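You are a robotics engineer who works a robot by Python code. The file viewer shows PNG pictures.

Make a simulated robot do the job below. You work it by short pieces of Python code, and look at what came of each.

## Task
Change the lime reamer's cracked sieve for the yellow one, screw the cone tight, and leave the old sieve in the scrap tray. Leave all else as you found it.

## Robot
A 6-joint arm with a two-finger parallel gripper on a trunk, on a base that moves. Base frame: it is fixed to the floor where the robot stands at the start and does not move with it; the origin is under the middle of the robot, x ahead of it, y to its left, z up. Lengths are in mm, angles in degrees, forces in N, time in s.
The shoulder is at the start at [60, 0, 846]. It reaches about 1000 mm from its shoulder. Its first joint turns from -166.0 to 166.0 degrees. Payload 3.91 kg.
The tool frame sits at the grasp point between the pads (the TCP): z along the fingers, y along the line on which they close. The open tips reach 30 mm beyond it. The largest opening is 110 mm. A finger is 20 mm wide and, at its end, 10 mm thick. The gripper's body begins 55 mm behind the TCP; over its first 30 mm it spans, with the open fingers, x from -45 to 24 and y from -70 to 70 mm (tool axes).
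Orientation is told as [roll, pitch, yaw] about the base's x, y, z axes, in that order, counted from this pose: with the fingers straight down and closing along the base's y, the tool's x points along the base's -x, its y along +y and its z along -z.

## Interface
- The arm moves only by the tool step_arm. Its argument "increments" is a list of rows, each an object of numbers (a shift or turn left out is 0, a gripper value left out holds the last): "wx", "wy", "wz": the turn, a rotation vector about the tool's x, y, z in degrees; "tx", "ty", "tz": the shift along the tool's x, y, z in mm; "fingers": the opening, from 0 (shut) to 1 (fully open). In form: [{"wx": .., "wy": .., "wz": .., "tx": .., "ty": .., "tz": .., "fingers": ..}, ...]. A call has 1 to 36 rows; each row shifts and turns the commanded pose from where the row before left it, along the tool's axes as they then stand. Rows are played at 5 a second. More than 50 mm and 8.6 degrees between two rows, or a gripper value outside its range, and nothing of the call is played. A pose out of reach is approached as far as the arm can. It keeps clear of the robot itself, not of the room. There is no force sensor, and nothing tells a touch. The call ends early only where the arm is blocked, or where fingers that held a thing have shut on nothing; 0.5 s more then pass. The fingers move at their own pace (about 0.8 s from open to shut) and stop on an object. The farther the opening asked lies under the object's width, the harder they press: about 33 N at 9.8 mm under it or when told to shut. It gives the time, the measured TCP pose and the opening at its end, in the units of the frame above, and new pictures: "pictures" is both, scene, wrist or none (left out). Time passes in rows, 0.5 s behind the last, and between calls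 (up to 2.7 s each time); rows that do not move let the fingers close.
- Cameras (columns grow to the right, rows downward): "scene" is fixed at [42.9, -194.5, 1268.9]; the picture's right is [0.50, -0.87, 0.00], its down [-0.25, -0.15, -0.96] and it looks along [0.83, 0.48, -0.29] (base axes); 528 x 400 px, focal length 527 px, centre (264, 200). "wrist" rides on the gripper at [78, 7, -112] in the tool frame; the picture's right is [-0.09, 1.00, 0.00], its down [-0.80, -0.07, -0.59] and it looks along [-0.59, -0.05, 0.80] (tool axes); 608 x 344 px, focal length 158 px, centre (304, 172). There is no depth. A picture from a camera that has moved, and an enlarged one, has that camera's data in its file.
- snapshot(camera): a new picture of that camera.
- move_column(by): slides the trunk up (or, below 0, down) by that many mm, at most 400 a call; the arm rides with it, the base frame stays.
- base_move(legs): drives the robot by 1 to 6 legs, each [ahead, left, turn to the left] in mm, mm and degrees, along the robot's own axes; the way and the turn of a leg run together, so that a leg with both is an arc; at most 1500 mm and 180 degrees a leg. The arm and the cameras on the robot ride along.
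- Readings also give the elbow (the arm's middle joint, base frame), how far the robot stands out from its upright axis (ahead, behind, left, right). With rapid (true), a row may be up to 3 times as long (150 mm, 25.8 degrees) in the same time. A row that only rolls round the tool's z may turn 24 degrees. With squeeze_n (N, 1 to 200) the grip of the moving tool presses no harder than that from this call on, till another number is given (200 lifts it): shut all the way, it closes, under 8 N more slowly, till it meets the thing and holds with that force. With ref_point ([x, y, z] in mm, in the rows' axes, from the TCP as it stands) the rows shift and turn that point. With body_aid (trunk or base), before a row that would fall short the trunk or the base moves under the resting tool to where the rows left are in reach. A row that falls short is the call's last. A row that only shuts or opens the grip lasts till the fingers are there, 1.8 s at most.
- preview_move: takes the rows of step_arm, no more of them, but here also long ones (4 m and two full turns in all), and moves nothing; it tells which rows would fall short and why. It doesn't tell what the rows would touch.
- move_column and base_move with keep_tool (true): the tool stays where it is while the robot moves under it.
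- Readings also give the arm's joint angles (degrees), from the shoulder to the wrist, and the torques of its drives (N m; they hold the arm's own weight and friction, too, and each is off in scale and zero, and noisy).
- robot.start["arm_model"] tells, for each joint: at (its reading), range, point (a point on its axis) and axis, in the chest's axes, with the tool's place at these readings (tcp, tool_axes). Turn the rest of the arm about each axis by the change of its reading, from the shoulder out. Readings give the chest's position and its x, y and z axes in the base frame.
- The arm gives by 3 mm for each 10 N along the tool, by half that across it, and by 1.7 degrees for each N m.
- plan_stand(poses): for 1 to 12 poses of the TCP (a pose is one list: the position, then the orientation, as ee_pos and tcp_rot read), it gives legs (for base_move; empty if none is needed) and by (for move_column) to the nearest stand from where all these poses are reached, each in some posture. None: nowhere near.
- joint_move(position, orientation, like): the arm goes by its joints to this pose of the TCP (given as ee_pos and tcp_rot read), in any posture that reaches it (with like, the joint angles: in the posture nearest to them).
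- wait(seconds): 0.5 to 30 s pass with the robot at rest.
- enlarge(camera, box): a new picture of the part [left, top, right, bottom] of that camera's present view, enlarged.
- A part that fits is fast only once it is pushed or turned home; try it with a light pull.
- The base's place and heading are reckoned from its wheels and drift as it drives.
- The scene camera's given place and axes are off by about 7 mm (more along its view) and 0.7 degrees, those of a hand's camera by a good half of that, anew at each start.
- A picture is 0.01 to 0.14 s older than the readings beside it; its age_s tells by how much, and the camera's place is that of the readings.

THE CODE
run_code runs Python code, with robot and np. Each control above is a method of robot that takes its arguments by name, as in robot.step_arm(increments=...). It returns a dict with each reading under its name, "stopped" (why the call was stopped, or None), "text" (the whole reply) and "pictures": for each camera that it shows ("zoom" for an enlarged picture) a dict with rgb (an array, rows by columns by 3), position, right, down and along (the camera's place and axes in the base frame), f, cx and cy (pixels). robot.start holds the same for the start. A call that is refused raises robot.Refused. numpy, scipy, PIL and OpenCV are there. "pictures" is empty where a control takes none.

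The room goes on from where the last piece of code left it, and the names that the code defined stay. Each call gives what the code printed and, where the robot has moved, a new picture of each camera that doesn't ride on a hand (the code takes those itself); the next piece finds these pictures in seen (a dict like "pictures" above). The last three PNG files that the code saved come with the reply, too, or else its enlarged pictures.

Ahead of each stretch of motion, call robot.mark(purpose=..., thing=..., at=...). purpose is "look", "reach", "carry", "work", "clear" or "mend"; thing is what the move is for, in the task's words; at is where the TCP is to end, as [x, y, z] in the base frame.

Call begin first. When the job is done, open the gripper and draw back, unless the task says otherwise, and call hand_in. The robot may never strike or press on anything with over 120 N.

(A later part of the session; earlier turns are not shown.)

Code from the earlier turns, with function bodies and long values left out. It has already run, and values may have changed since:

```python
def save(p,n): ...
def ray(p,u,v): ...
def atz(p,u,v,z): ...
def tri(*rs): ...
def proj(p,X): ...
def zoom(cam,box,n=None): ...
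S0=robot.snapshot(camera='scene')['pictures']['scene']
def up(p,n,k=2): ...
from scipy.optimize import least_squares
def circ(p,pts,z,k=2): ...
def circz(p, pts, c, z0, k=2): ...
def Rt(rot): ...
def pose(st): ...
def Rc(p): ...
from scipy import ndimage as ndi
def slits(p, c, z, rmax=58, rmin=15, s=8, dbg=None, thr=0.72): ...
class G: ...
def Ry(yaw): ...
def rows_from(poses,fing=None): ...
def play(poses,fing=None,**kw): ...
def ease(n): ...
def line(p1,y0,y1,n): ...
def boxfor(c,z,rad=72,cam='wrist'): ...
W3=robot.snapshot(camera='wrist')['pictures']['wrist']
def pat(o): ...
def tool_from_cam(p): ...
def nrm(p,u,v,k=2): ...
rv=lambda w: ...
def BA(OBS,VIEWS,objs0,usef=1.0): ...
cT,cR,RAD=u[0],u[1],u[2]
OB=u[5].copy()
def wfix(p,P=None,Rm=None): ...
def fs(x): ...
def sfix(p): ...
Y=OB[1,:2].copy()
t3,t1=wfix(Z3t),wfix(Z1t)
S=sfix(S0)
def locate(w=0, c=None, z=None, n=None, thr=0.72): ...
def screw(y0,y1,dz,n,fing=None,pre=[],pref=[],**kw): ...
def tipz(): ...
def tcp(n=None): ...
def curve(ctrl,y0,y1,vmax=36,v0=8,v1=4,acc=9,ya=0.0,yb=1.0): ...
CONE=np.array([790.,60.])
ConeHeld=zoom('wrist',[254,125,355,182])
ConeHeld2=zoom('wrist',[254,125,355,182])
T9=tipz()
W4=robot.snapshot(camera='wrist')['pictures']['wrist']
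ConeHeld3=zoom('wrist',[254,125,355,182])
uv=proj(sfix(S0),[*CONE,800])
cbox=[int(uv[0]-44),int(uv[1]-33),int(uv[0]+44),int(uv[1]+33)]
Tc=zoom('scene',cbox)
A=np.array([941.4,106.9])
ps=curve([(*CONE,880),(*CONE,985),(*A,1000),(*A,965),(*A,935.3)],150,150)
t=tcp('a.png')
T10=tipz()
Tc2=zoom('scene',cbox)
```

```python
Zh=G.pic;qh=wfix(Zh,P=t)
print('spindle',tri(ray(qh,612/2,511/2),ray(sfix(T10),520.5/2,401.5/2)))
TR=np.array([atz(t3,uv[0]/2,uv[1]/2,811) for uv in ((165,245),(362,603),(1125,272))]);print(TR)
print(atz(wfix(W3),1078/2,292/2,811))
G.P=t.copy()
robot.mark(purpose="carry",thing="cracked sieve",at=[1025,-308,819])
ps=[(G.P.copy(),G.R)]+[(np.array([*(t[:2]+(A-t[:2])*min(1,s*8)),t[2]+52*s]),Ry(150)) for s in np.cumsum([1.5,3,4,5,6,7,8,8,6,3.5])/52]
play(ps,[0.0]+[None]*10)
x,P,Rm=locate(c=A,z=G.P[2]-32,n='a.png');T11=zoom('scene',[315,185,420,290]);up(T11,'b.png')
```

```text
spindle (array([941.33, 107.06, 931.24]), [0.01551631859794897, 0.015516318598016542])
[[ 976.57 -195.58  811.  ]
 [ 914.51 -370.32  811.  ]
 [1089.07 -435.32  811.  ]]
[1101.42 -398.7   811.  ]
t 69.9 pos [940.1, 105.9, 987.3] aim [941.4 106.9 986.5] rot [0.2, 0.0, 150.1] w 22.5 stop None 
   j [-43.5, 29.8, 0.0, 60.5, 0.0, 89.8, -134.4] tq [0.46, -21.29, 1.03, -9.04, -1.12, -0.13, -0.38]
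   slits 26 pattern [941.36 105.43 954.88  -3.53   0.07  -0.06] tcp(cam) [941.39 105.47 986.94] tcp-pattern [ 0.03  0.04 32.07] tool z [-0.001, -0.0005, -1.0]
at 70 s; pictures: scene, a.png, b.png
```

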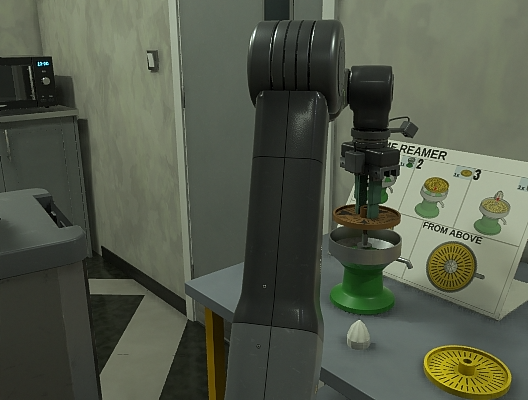

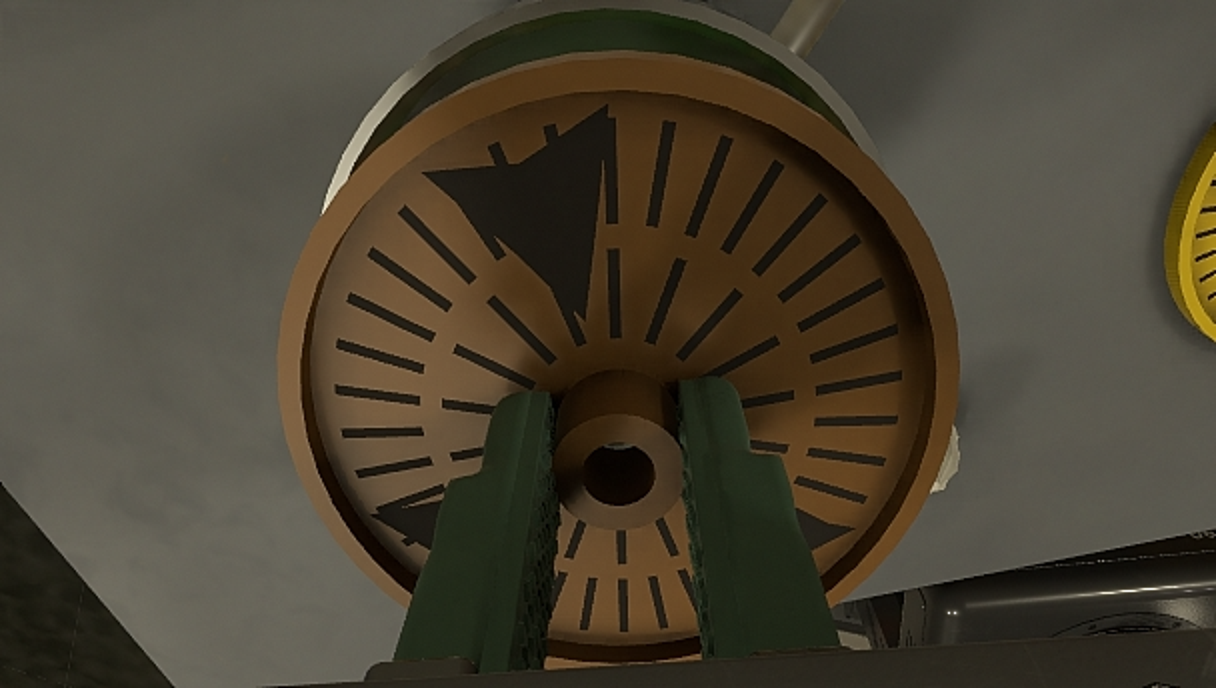

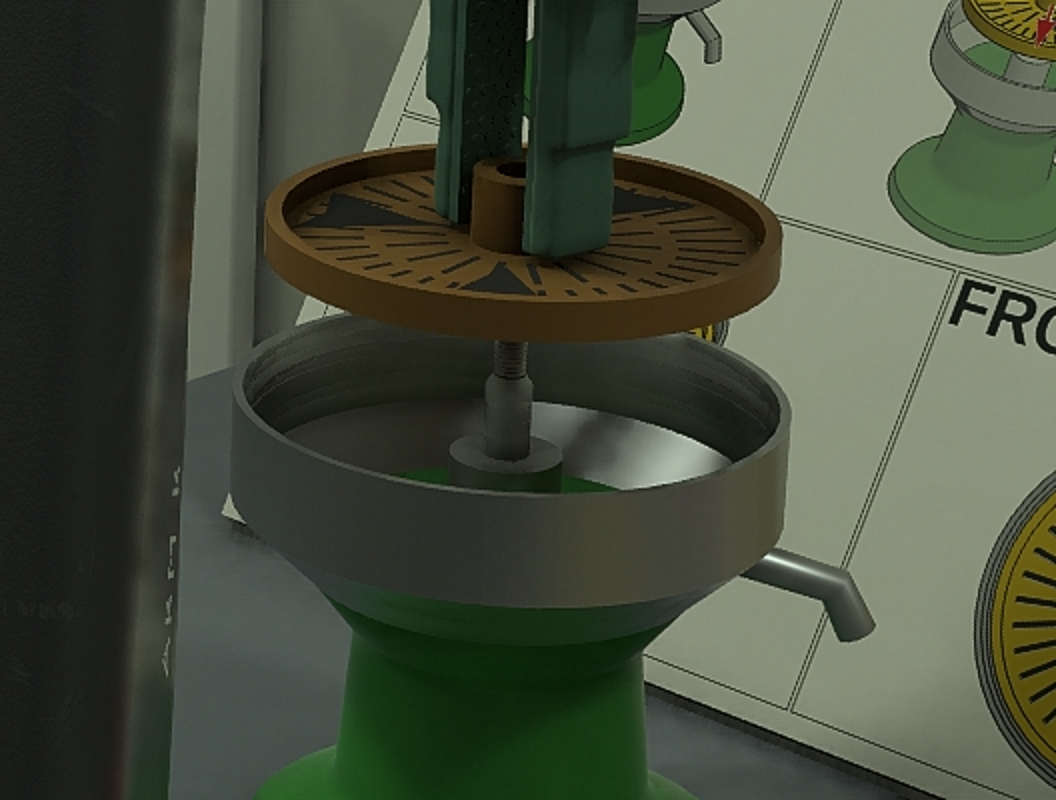

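```python
Wref=zoom('wrist',[214,40,394,142]);Pref=G.P.copy()
TP=np.array([1022.,-318.])
ps=curve([(915,10,990),(890,-230,965),(*TP,900),(*TP,866)],150,110,ya=0.05,yb=0.85,vmax=40)
print(np.array([[p@[.939,-.345,0],p@[.345,.939,0],p[2]] for p,_ in ps]).round(0).tolist())
print(robot.preview_move(increments=rows_from(ps+[(np.array([*TP,818]),Ry(110))])[0])['text'])
play(ps)
W6=robot.snapshot(camera='wrist')['pictures']['wrist'];up(W6,'a.png')
```

```text
[[848.0, 417.0, 987.0], [849.0, 401.0, 987.0], [852.0, 377.0, 987.0], [857.0, 345.0, 987.0], [863.0, 308.0, 985.0], [871.0, 271.0, 983.0], [879.0, 234.0, 980.0], [888.0, 197.0, 976.0], [901.0, 161.0, 971.0], [918.0, 128.0, 964.0], [941.0, 100.0, 954.0], [971.0, 80.0, 942.0], [1000.0, 71.0, 929.0], [1026.0, 65.0, 916.0], [1045.0, 60.0, 904.0], [1059.0, 57.0, 891.0], [1066.0, 55.0, 879.0], [1069.0, 54.0, 870.0], [1069.0, 54.0, 866.0]]
every row is in reach
t 74.2 pos [1022.3, -318.7, 866.7] aim [1022. -318.  866.] rot [0.2, 0.1, 110.1] w 22.5 stop None 
   j [-3.8, 57.0, 0.0, 32.9, -0.3, 89.9, -134.0] tq [0.22, -30.7, 0.84, -9.35, -1.16, -0.18, -0.3]
at 74 s; pictures: scene, a.png
```

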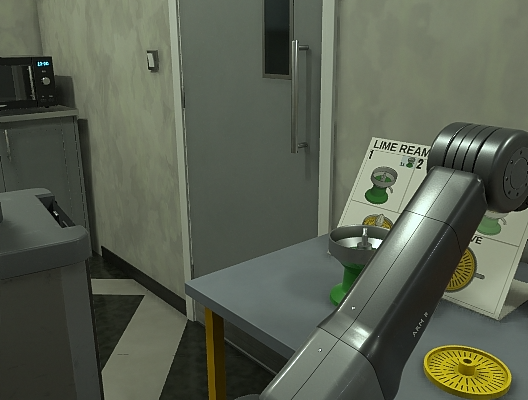

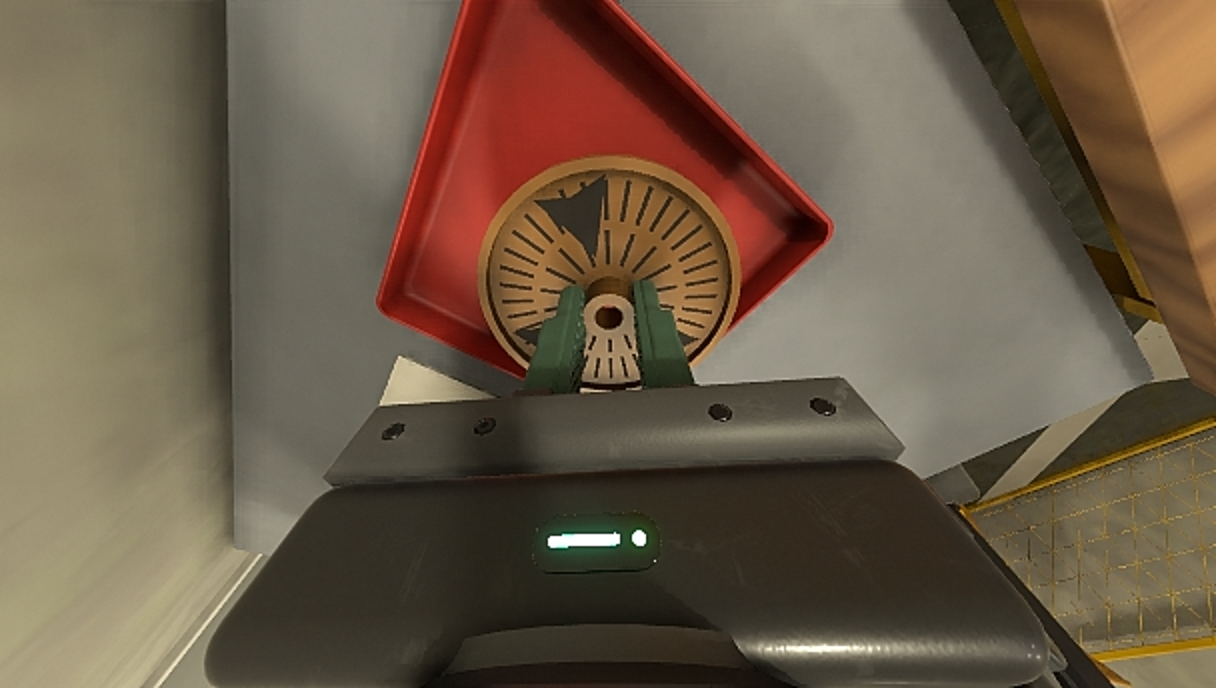

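```python
w6=wfix(W6);c1,c2=atz(w6,837/2,226/2,811),atz(w6,373/2,309/2,811);print(c1,c2,(c1+c2)/2)
if np.linalg.norm((c1+c2)[:2]/2-TP)<18:
    play(curve([(*(TP+[3,0]),819.3)],110,110,v1=2,acc=6))
    x,P,Rm=locate(c=TP+[3,0],z=G.P[2]-32,n='a.png')
```

```text
[ 920.63 -377.67  811.  ] [1152.97 -266.33  811.  ] [1036.8 -322.   811. ]
t 75.7 pos [1024.9, -319.1, 820.1] aim [1025.  -318.   819.3] rot [0.2, 0.0, 110.1] w 22.5 stop None 
   j [-3.8, 59.1, 0.0, 36.2, -0.1, 84.6, -134.0] tq [0.99, -29.01, 0.94, -7.94, -0.83, -0.2, -0.38]
   slits 26 pattern [1026.07 -320.07  788.95   -3.66    0.09   -0.09] tcp(cam) [1026.11 -320.02  820.97] tcp-pattern [ 0.03  0.05 32.02] tool z [-0.0005, -0.0005, -1.0]
at 76 s; pictures: scene, a.png
```

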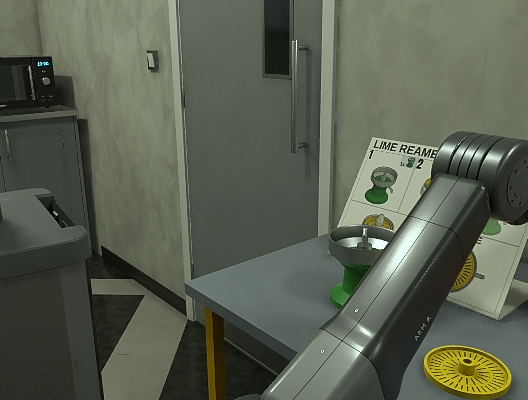

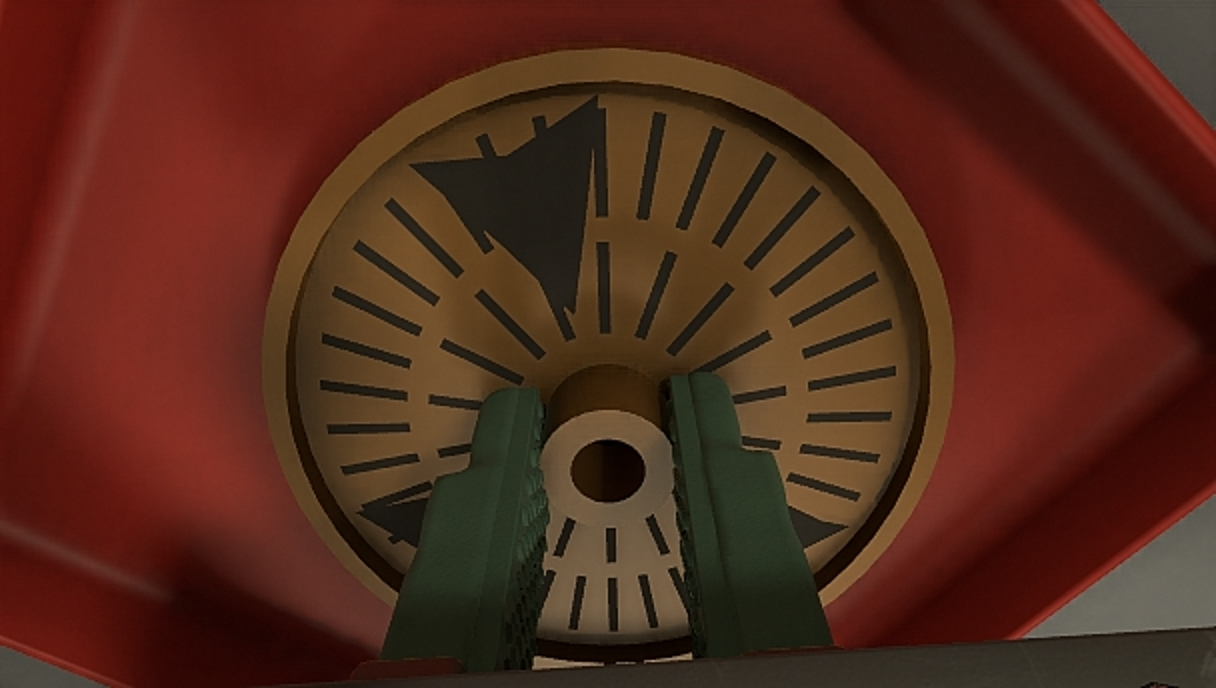

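```python
robot.mark(purpose="clear",thing="cracked sieve",at=[1025,-318,820])
play([(G.P.copy(),G.R)],[0.44])
x,P,Rm=locate(c=TP+[3,0],z=788)
robot.mark(purpose="reach",thing="yellow sieve",at=[*Y,818])
ps=curve([(1025,-318,845),(1025,-318,885),(*Y,885),(*Y,850),(*Y,826)],110,123,ya=0.15,yb=0.8,vmax=42)
print(np.array([p for p,_ in ps]).round(0).tolist())
play(ps)
x,P,Rm=locate(1,n='a.png')
W7=robot.snapshot(camera='wrist')['pictures']['wrist'];up(W7,'b.png')
```

```text
t 77.2 pos [1026.3, -318.8, 819.7] aim [1025.  -318.   819.3] rot [0.1, 0.1, 110.1] w 48.6 stop None 
   j [-3.9, 59.2, 0.0, 36.2, -0.1, 84.6, -133.9] tq [0.28, -30.84, 0.99, -8.87, -1.11, -0.13, -0.29]
   slits 25 pattern [1024.08 -320.17  786.79   -3.55   -0.05   -0.04] tcp(cam) [1024.54 -319.38  818.01] tcp-pattern [ 0.46  0.79 31.22] tool z [-0.0016, -0.0016, -1.0]
[[1025.0, -318.0, 827.0], [1025.0, -318.0, 843.0], [1025.0, -318.0, 867.0], [1003.0, -299.0, 879.0], [974.0, -273.0, 883.0], [944.0, -247.0, 884.0], [914.0, -221.0, 885.0], [884.0, -195.0, 885.0], [856.0, -170.0, 884.0], [831.0, -148.0, 882.0], [809.0, -129.0, 879.0], [793.0, -115.0, 871.0], [791.0, -113.0, 853.0], [791.0, -113.0, 839.0], [791.0, -113.0, 830.0], [791.0, -113.0, 826.0]]
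t 80.7 pos [790.6, -112.4, 826.9] aim [ 790.9 -113.2  826. ] rot [-0.1, -0.1, 123.1] w 48.6 stop None 
   j [-17.1, 22.2, 0.0, 99.4, 0.1, 58.3, -133.7] tq [0.26, -15.28, 0.91, -6.73, -0.99, -0.15, -0.32]
   slits 36 pattern [ 791.15 -115.56  783.22    2.1     0.05   -0.05] tcp(cam) [ 791.41 -113.94  826.4 ] tcp-pattern [ 0.27  1.63 43.18] tool z [0.0019, 0.001, -1.0]
at 81 s; pictures: scene, a.png, b.png
```

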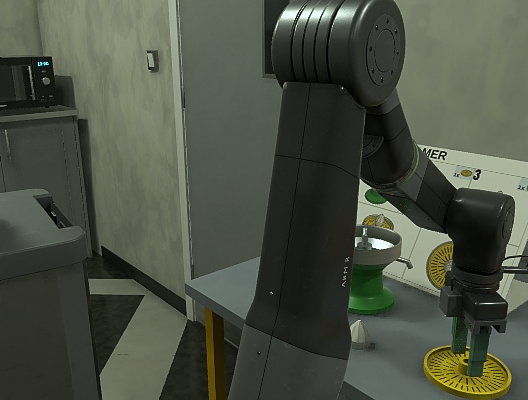

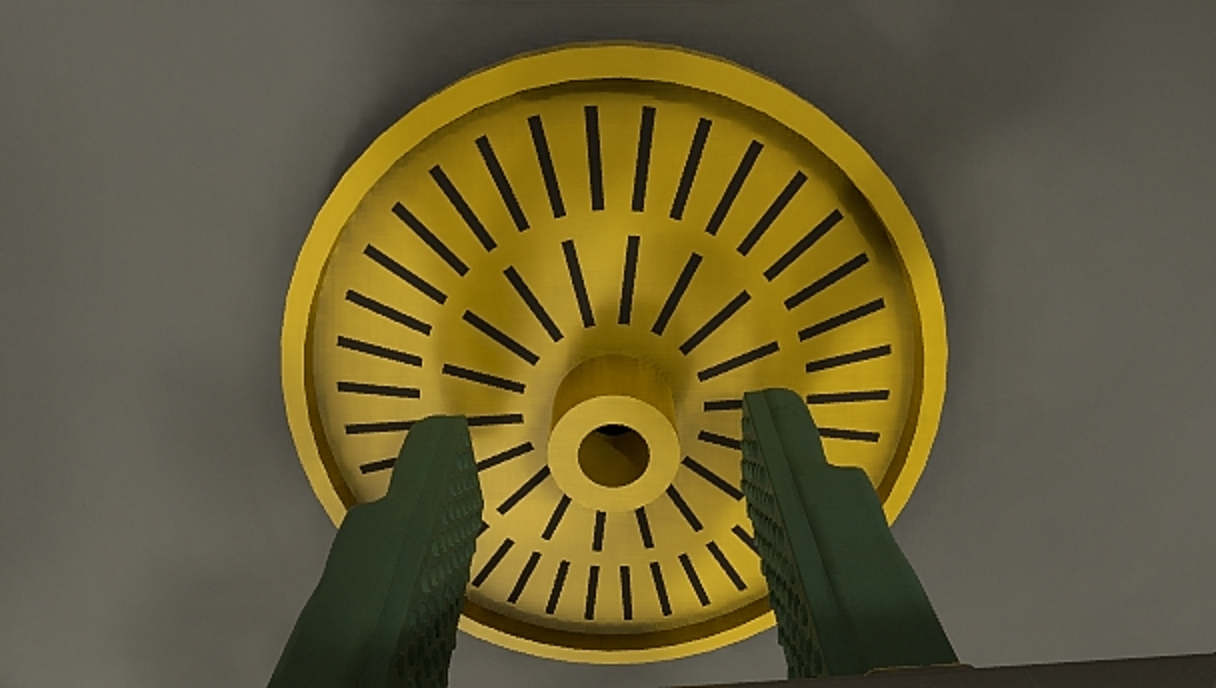

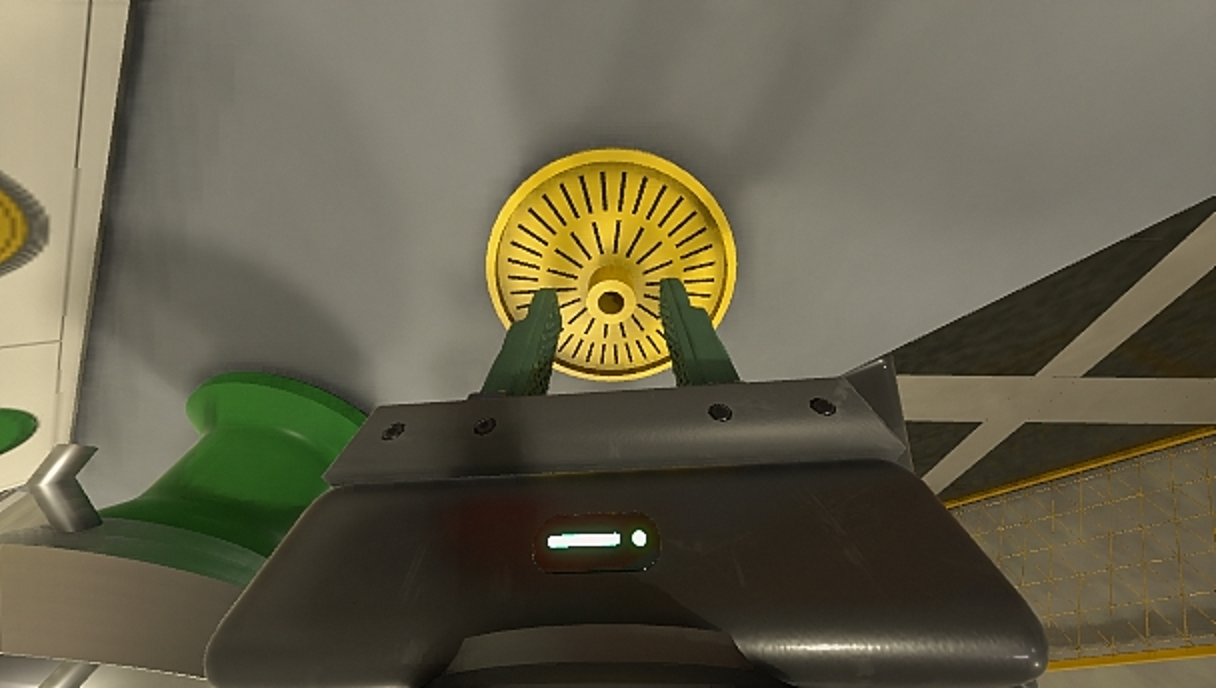

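```python
pg=G.P-(P-x[:3])+[0,0,32.5]
ps=line(pg,123,123,3);ps.append(ps[-1])
play(ps,[None]*3+[0.0])
x,P,Rm=locate(1)
A=np.array([941.35,107.05]);OB[0,:2]=A
if 20<G.st['gripper_width']<25:
    robot.mark(purpose="carry",thing="yellow sieve",at=[*A,935])
    ps=curve([(*pg[:2],850),(pg[0]+15,pg[1]+22,1000),(*A,1003),(*A,979)],123,150,ya=0.15,yb=0.85,vmax=40)
    print([(int(np.linalg.norm(p[:2]-A)),int(p[2])) for p,_ in ps])
    play(ps)
    x,P,Rm=locate(c=A,z=G.P[2]-32.5);Wn=zoom('wrist',[214,40,394,142]);up(Wn,'a.png');T12=tipz();up(T12,'b.png')
```

```text
t 82.5 pos [790.4, -115.6, 817.5] aim [ 790.6 -114.8  815.3] rot [0.0, -0.2, 123.1] w 22.5 stop None 
   j [-16.8, 23.2, 0.0, 99.9, 0.1, 56.9, -134.1] tq [0.2, -14.94, 0.89, -7.09, -1.05, -0.12, -0.35]
   slits 32 pattern [ 790.5  -114.76  784.26    2.03    0.      0.09] tcp(cam) [ 790.91 -115.19  816.96] tcp-pattern [ 0.41 -0.43 32.7 ] tool z [-0.0018, -0.0001, -1.0]
[(268, 823), (267, 839), (264, 863), (259, 896), (252, 933), (234, 966), (202, 987), (165, 997), (127, 1001), (93, 1001), (64, 1000), (40, 998), (21, 994), (7, 989), (1, 983), (0, 979)]
t 86.7 pos [941.0, 105.9, 979.5] aim [941.4 107.  979. ] rot [-0.1, 0.0, 150.0] w 22.5 stop None 
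   j [-43.5, 29.8, 0.0, 61.5, 0.1, 88.5, -134.1] tq [0.49, -21.03, 1.04, -9.18, -1.12, -0.25, -0.33]
   slits 32 pattern [940.1  105.83 946.77  -0.97   0.01  -0.09] tcp(cam) [940.55 105.59 979.48] tcp-pattern [ 0.45 -0.24 32.71] tool z [0.0007, 0.0006, -1.0]
at 87 s; pictures: scene, a.png, b.png
```

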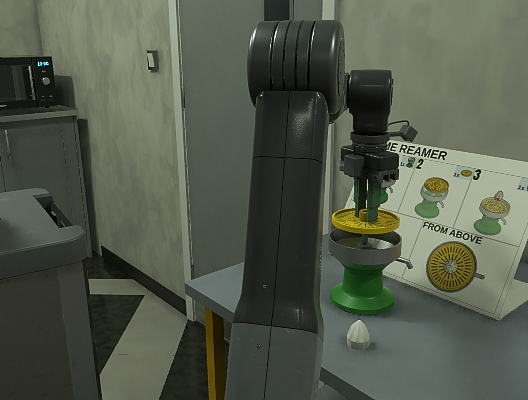

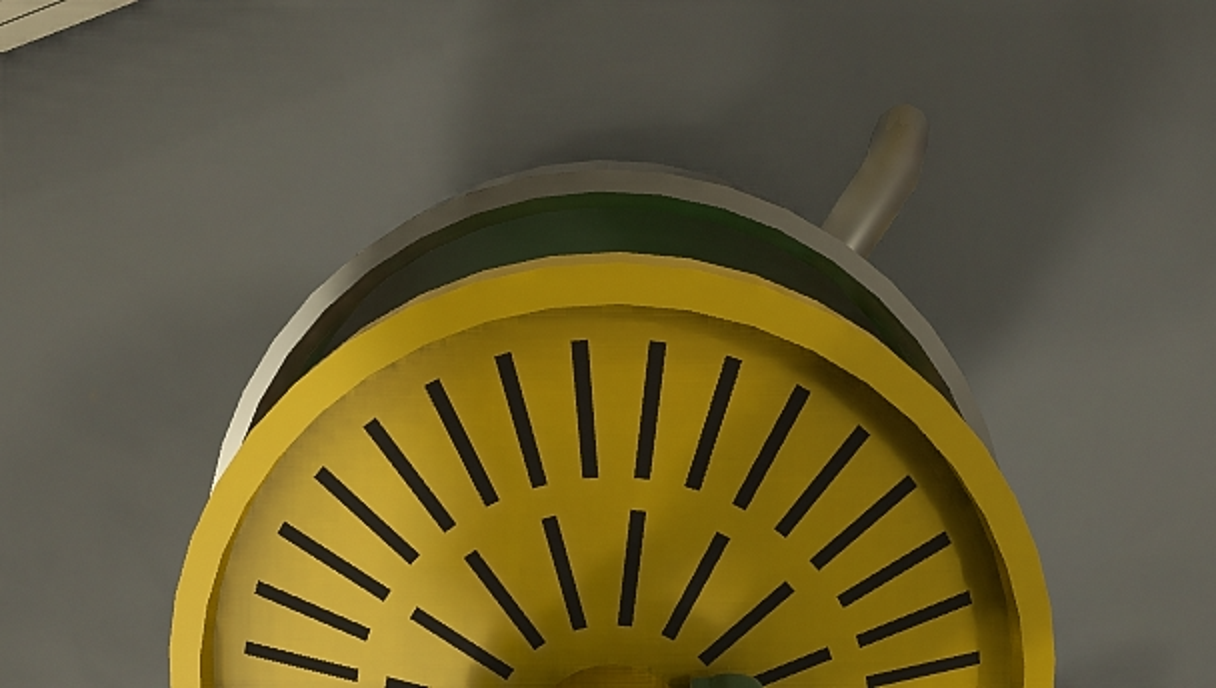

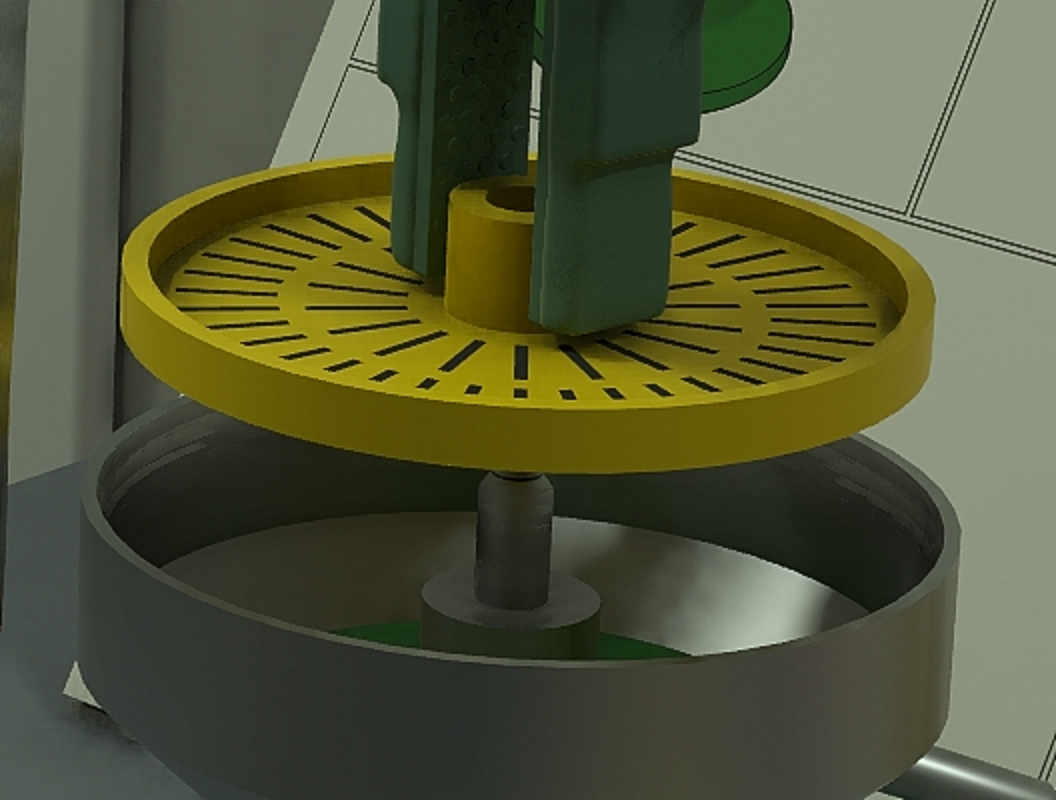

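```python
def edgefit(q,c,z,r,angs,sign,w=2.0,fixr=None):
    im=ndi.gaussian_filter(np.asarray(q['rgb']).astype(float)[...,2],0.7);pts=[]
    rr=np.arange(r-w,r+w,0.05)
    for a in np.radians(angs):
        X=np.c_[c[0]+rr*np.cos(a),c[1]+rr*np.sin(a),np.full(len(rr),z)];uv=proj(q,X)-0.5
        if uv.min()<1 or uv[:,1].max()>im.shape[0]-2: continue
        g=sign*np.gradient(ndi.gaussian_filter1d(ndi.map_coordinates(im,[uv[:,1],uv[:,0]],order=1),3));i=g.argmax()
        if 3<i<len(rr)-4: pts.append(X[i,:2])
    pts=np.array(pts)
    s=least_squares(lambda x:np.linalg.norm(pts-x[:2],axis=1)-(fixr or x[2]),[*c,r],loss='soft_l1',f_scale=0.2)
    return s.x,len(pts),np.median(np.abs(s.fun))
angs=np.arange(-30-55,-30+56,2)
ref=edgefit(qh,A,914.4,65.3,angs,1);print('ref',ref, edgefit(qh,A,914.4,65.3,np.arange(-140,80,2),1))
Pn=tool_from_cam(Wn)[0]
now=edgefit(wfix(Wn),Pn[:2],914.4,65.3,angs,1,fixr=ref[0][2]);print('now',now,edgefit(wfix(Wn),Pn[:2],914.4,65.3,angs,1))
off=(x[:2]-now[0][:2])+(ref[0][:2]-A);print('sieve minus spindle (wrist)',off)
px,o=slits(sfix(T12),A,x[2],thr=0.75);g,outer,k,s,ph=pat(o);print('scene',g.sum(),s)
d=A-S['position'][:2];d/=np.linalg.norm(d);print('lateral(left+) scene',s[:2]@[-d[1],d[0]],'wrist',off@[-d[1],d[0]])
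```

```text
ref (array([941.35, 106.97,  65.4 ]), 56, np.float64(0.031104176311941956)) (array([941.43, 106.95,  65.34]), 110, np.float64(0.047941056141105776))
now (array([941.23, 105.81,  65.3 ]), 56, np.float64(0.03692851352461446)) (array([941.38, 105.72,  65.25]), 56, np.float64(0.0362707474923738))
sieve minus spindle (wrist) [-1.13 -0.06]
scene 24 [-0.23  0.31 45.75]
lateral(left+) scene 0.36870049829158996 wrist 0.30148758181640933
at 87 s; pictures: none, as the robot has not moved
```

```python
p0=G.P.copy();dz=np.cumsum([3,5,5,5,4,4,4,4.5,4.5,3.5,2.2,1.3])
ps=[(p0+[1.1*min(1,d/6),0.05,-d],Ry(150)) for d in dz]
play(ps)
x,P,Rm=locate(0,n='a.png');T13=tipz();up(T13,'b.png')
px,o=slits(sfix(T13),A,OB[0,2],thr=0.75);g,outer,k,s,ph=pat(o);print('scene',g.sum(),s)
```

```text
t 89.5 pos [941.5, 106.3, 935.0] aim [942.4 107.1 933. ] rot [-0.1, 0.0, 150.0] w 22.5 stop None 
   j [-43.4, 31.3, 0.0, 66.6, 0.1, 82.0, -134.2] tq [1.12, -20.23, 1.17, -7.55, -1.1, 0.06, -0.34]
   slits 32 pattern [940.5  106.39 902.45  -0.94   0.03  -0.05] tcp(cam) [940.96 106.16 935.17] tcp-pattern [ 0.46 -0.23 32.72] tool z [0.0008, 0.0004, -1.0]
scene 21 [ 0.24 -0.82 45.59]
at 89 s; pictures: scene, a.png, b.png
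```

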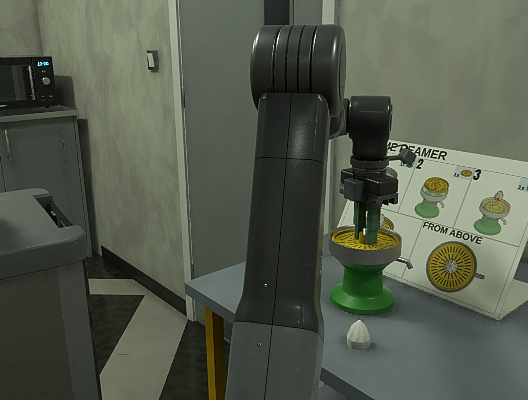

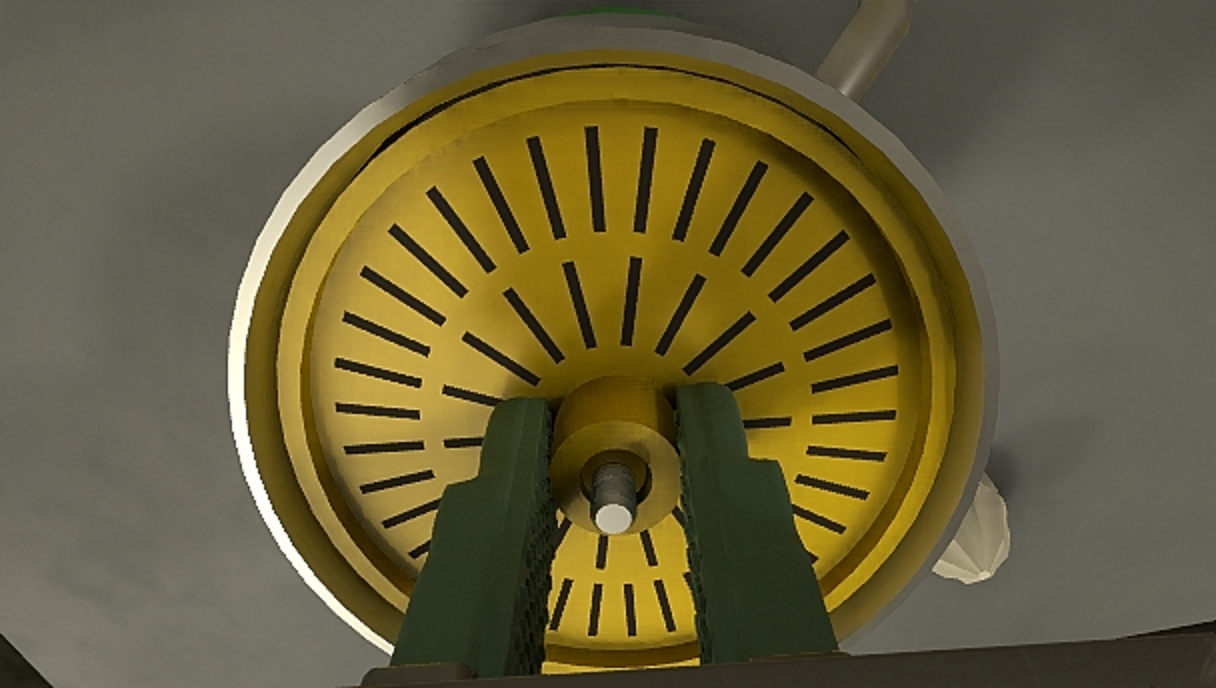

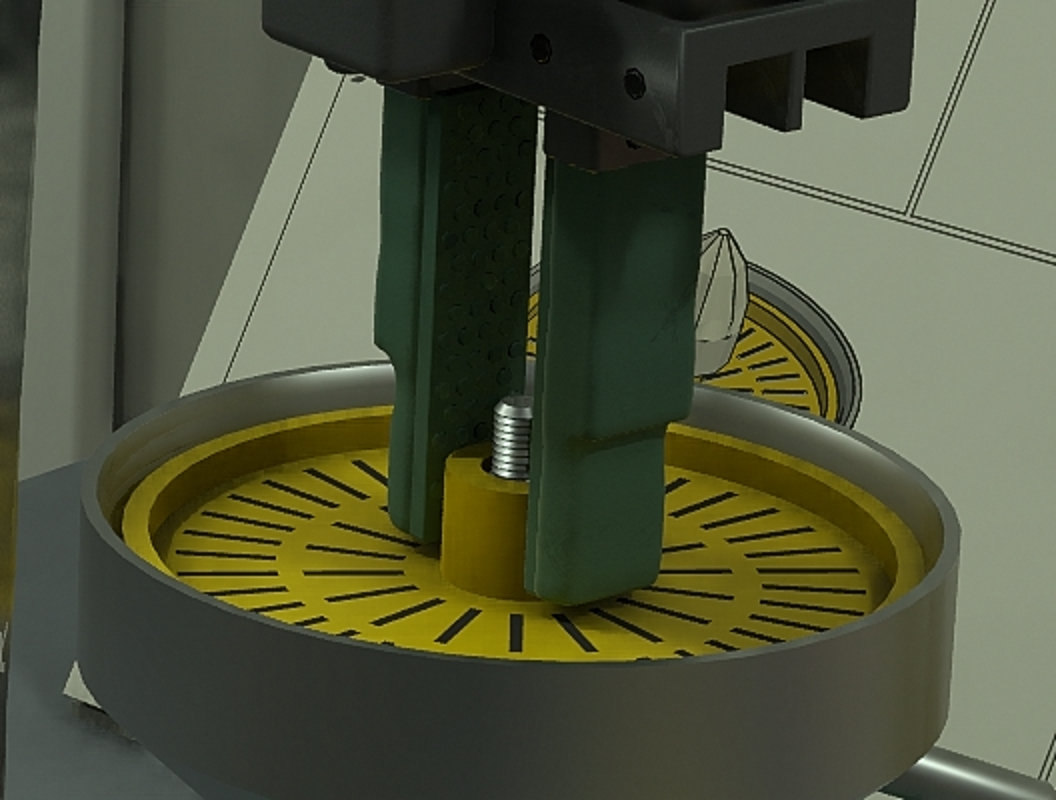

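```python
robot.mark(purpose="clear",thing="yellow sieve",at=[*A,935])
play([(G.P.copy(),G.R)],[0.48])
x,P,Rm=locate(0);Zy=G.pic
e=edgefit(wfix(Zy),x[:2],x[2]+11.76,65.3,np.arange(-140,80,2),1);print('bowl',e,'sieve-bowl',x[:2]-e[0][:2])
G.P=np.array([*(A+P[:2]-e[0][:2]),OB[0,2]+P[2]-x[2]]);print(G.P)
CONE=np.array([790.3,59.3])
robot.mark(purpose="reach",thing="cone of the lime reamer",at=[*CONE,812])
ps=curve([(*A,960),(*A,992),(*CONE,985),(*CONE,870),(*CONE,813)],150,150,vmax=40)
print(np.array([p for p,_ in ps]).round(0).tolist())
play(ps)
ConeAt=zoom('wrist',[254,125,355,182]);up(ConeAt,'a.png');T14=tipz();up(T14,'b.png');Tc3=zoom('scene',cbox);up(Tc3,'c.png')
print(tool_from_cam(ConeAt)[0])
```

```text
t 90.2 pos [941.2, 107.0, 934.7] aim [942.4 107.1 933. ] rot [0.0, -0.1, 150.0] w 52.6 stop None 
   j [-43.4, 31.4, 0.0, 66.6, 0.1, 82.0, -134.2] tq [0.37, -21.04, 1.04, -8.81, -1.15, -0.25, -0.32]
   slits 33 pattern [941.49 105.19 902.19  -1.08  -0.01  -0.01] tcp(cam) [942.2  104.96 933.84] tcp-pattern [ 0.71 -0.24 31.65] tool z [-0.0007, -0.0002, -1.0]
bowl (array([941.62, 105.97,  65.28]), 110, np.float64(0.04602426815548455)) sieve-bowl [-0.13 -0.77]
[941.93 106.04 934.3 ]
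[[942.0, 106.0, 943.0], [941.0, 107.0, 960.0], [935.0, 105.0, 984.0], [902.0, 95.0, 989.0], [864.0, 83.0, 988.0], [827.0, 71.0, 981.0], [797.0, 61.0, 957.0], [790.0, 59.0, 922.0], [790.0, 59.0, 890.0], [790.0, 59.0, 864.0], [790.0, 59.0, 843.0], [790.0, 59.0, 828.0], [790.0, 59.0, 818.0], [790.0, 59.0, 813.0]]
t 94.1 pos [791.2, 60.2, 811.9] aim [790.3  59.3 813. ] rot [-0.1, 0.0, 150.0] w 52.6 stop None 
   j [-42.9, 21.2, 0.0, 104.0, 0.1, 54.7, -134.8] tq [0.08, -13.89, 0.82, -7.2, -0.97, -0.17, -0.27]
[792.17  60.15 810.54]
at 94 s; pictures: scene, a.png, b.png, c.png
```

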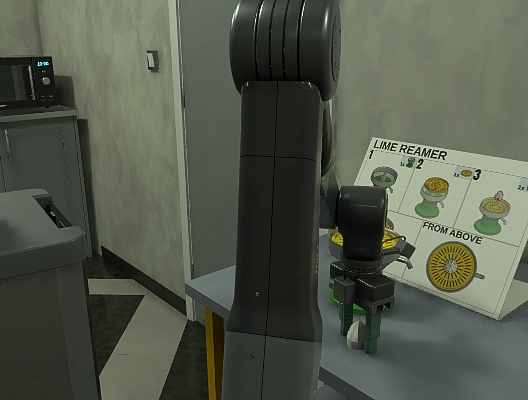

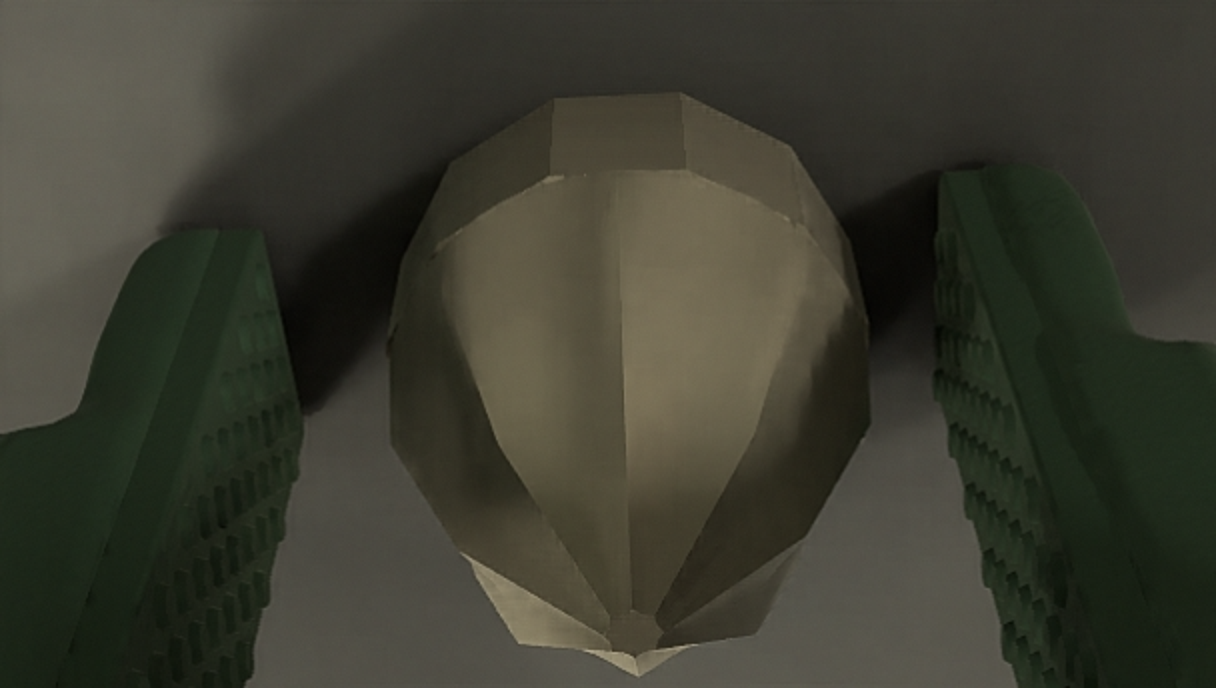

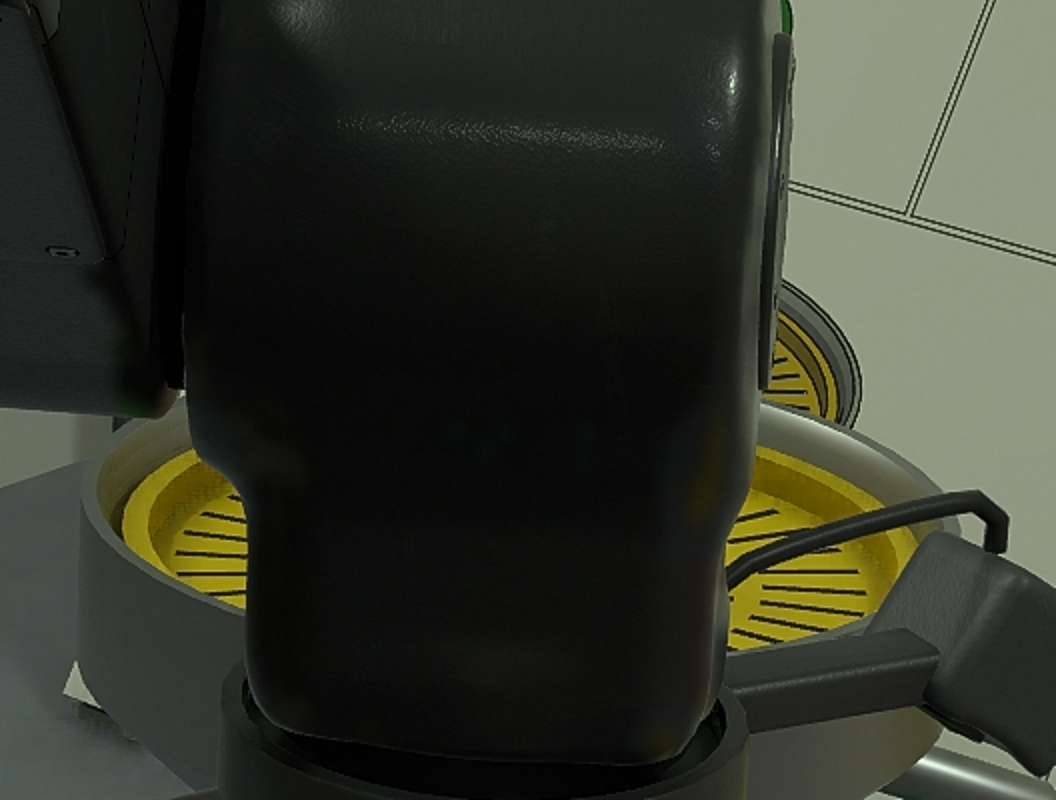

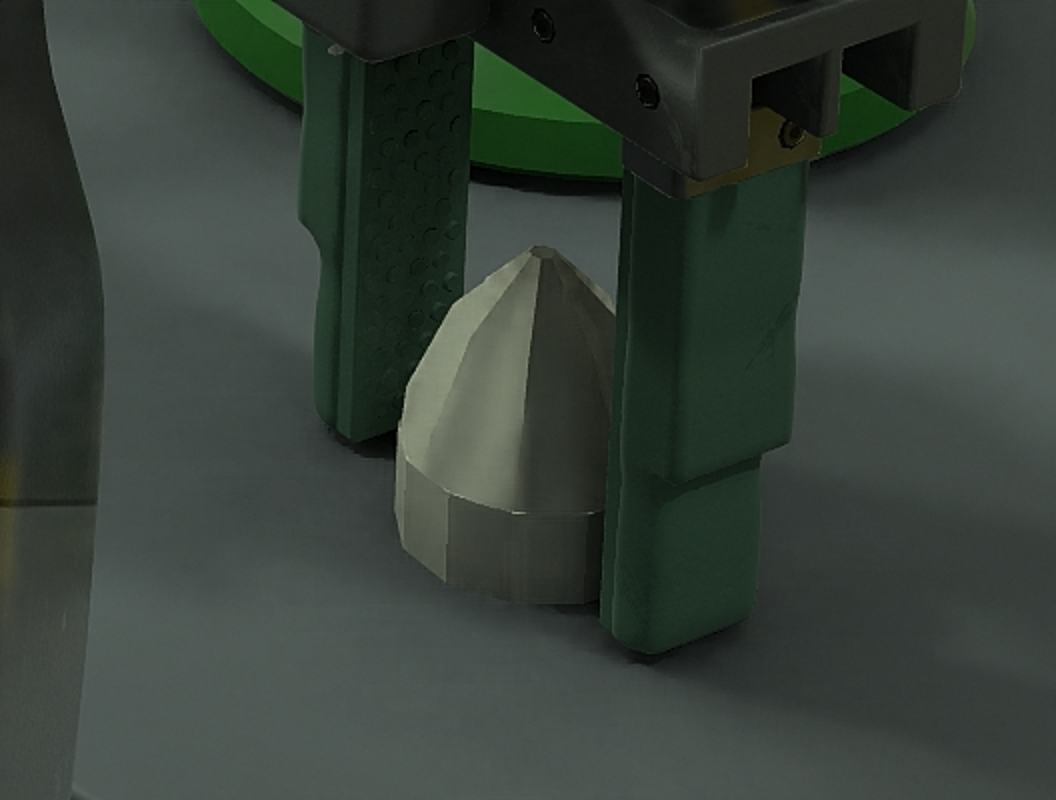

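```python
def conefit(p,tip,b1,b2):
    obs=np.array([nrm(p,*tip),nrm(p,*b1),nrm(p,*b2)])
    def f(x):
        a=np.radians(x[3]+np.array([-15,15]))
        X=np.r_[[[0,0,-43.8]],np.c_[19.1*np.cos(a),19.1*np.sin(a),[0,0]]]+x[:3]
        Xc=(X-cT)@cR;return (Xc[:,:2]/Xc[:,2:]-obs).ravel()*p['f']*2
    s=least_squares(f,[0,0,31,0]);print('cone in tool',s.x,'res',s.fun);return s.x
conefit(ConeHeld,(614,622),(540,85),(671,83))
ref=conefit(ConeHeld2,(611,627),(531,91),(662,85))
cur=conefit(ConeAt,(635,633),(553,98),(682,92))
def toolpt(p,uv,z):
    d=cR@np.r_[nrm(p,*uv),1];return cT+d*(z-cT[2])/d[2]
print(toolpt(ConeHeld,(614,622),31.1-43.8),toolpt(ConeHeld2,(611,627),30.8-43.8),toolpt(ConeAt,(635,633),31.8-43.8))
print(toolpt(ConeHeld,(605.5,84),31.1),toolpt(ConeHeld2,(596.5,88),30.8),toolpt(ConeAt,(617.5,95),31.8))
```

```text
cone in tool [-0.13  0.39 32.28  3.44] res [-0.34  0.31  1.75  0.58 -1.34 -0.95]
cone in tool [-0.29  0.19 31.99  1.84] res [-0.23  0.31  1.73  0.29 -1.45 -0.66]
cone in tool [-1.11  1.68 32.25  2.02] res [-0.12  0.16  0.89  0.16 -0.74 -0.36]
[  0.82   0.49 -12.7 ] [  0.67   0.28 -13.  ] [ -0.75   1.72 -12.  ]
[18.76  1.53 31.1 ] [18.62  0.82 30.8 ] [17.5   2.35 31.8 ]
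at 94 s; pictures: none, as the robot has not moved
```

```python
pg=G.P+G.R@np.array([-1.0,1.4,0])
play([(pg,G.R),(pg,G.R)],[None,0.0])
if 34<G.st['gripper_width']<38.5:
    G.P=np.array([790.2,59.4,812.0])
    robot.mark(purpose="carry",thing="cone of the lime reamer",at=[*A,957])
    ps=curve([(790.2,59.4,870),(790.2,59.4,988),(*A,998),(*A,971)],150,180,ya=0.4,yb=0.95,vmax=38)
    print(np.array([p for p,_ in ps]).round(0).tolist())
    play(ps)
    OB[0,:2]=A+[-0.13,-0.77]
    t=tcp();ConeAt=zoom('wrist',[254,125,355,182]);up(ConeAt,'a.png');T15=tipz();up(T15,'b.png')
```

```text
t 95.1 pos [788.5, 58.2, 811.4] aim [788.7  58.6 813. ] rot [0.0, 0.0, 150.0] w 36.1 stop None 
   j [-42.9, 21.0, 0.0, 104.3, 0.1, 54.7, -134.8] tq [0.6, -13.84, 1.1, -6.55, -0.86, -0.06, -0.32]
[[790.0, 59.0, 820.0], [790.0, 59.0, 836.0], [790.0, 59.0, 860.0], [790.0, 59.0, 892.0], [790.0, 59.0, 928.0], [799.0, 62.0, 963.0], [826.0, 71.0, 984.0], [857.0, 80.0, 992.0], [884.0, 89.0, 994.0], [907.0, 96.0, 993.0], [924.0, 102.0, 989.0], [936.0, 105.0, 983.0], [941.0, 107.0, 975.0], [941.0, 107.0, 971.0]]
t 99.0 pos [939.8, 106.2, 971.9] aim [941.4 107.  971. ] rot [0.1, 0.0, 179.8] w 36.1 stop None 
   j [-43.5, 30.0, 0.0, 62.4, 0.0, 87.6, -164.0] tq [0.62, -20.62, 1.05, -9.06, -1.09, -0.15, -0.37]
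   slits 32 pattern [940.89 104.75 901.97  -0.95   0.14  -0.05] tcp(cam) [939.96 104.7  971.64] tcp-pattern [-0.93 -0.06 69.67] tool z [-0.0005, 0.0004, -1.0]
   tcp [940.29 106.22 972.32]
at 99 s; pictures: scene, a.png, b.png
```

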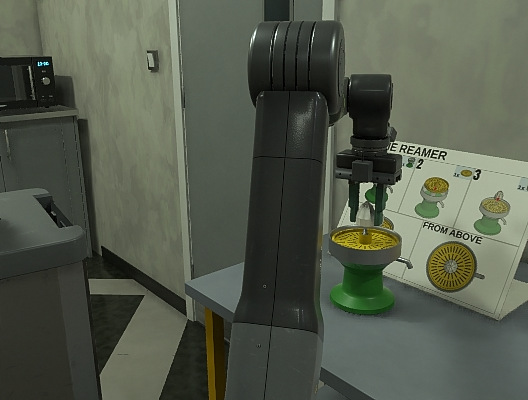

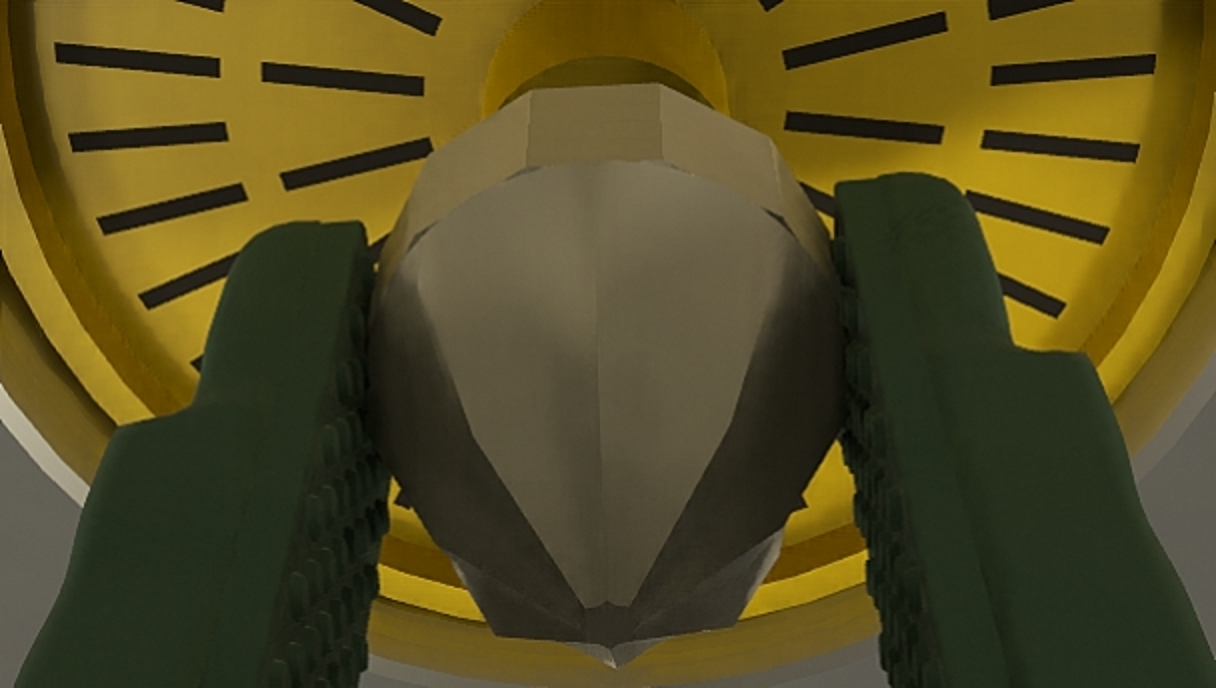

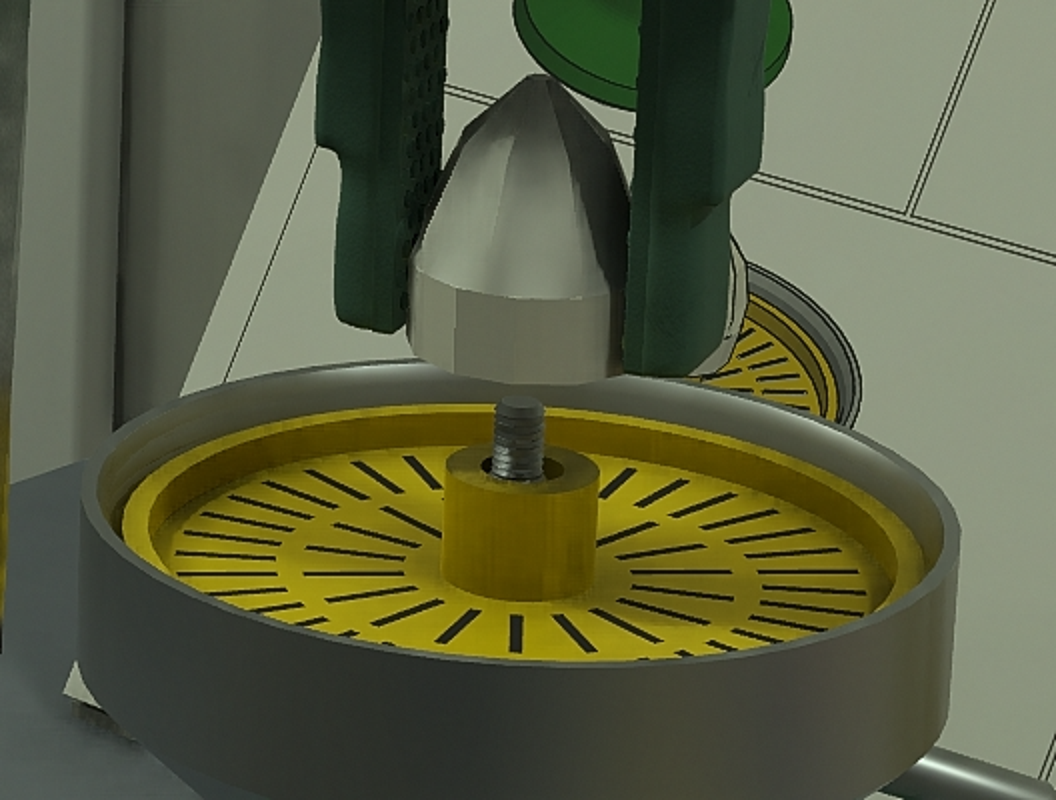

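```python
G.P=t.copy();dz=np.cumsum([1.5,2.5,2.5,2.2,2,2,1.8,1.3,0.8])
ps=[(np.array([*(t[:2]+(A-t[:2])*min(1,d/3)),t[2]-d]),Ry(180)) for d in dz]
play(ps)
t=tcp('a.png');T16=tipz();up(T16,'b.png')
```

```text
t 100.9 pos [941.5, 107.0, 955.8] aim [941.4 107.  955.7] rot [0.0, 0.0, 179.8] w 36.1 stop None 
   j [-43.6, 30.6, 0.0, 64.1, 0.0, 85.3, -163.9] tq [0.29, -17.58, 1.3, -7.54, -0.95, -0.09, -0.26]
   slits 31 pattern [941.04 106.56 901.87  -0.96   0.14   0.07] tcp(cam) [940.81 107.37 955.96] tcp-pattern [-0.22  0.81 54.09] tool z [-0.0019, 0.0014, -1.0]
   tcp [941.   107.09 956.73]
at 101 s; pictures: scene, a.png, b.png
```

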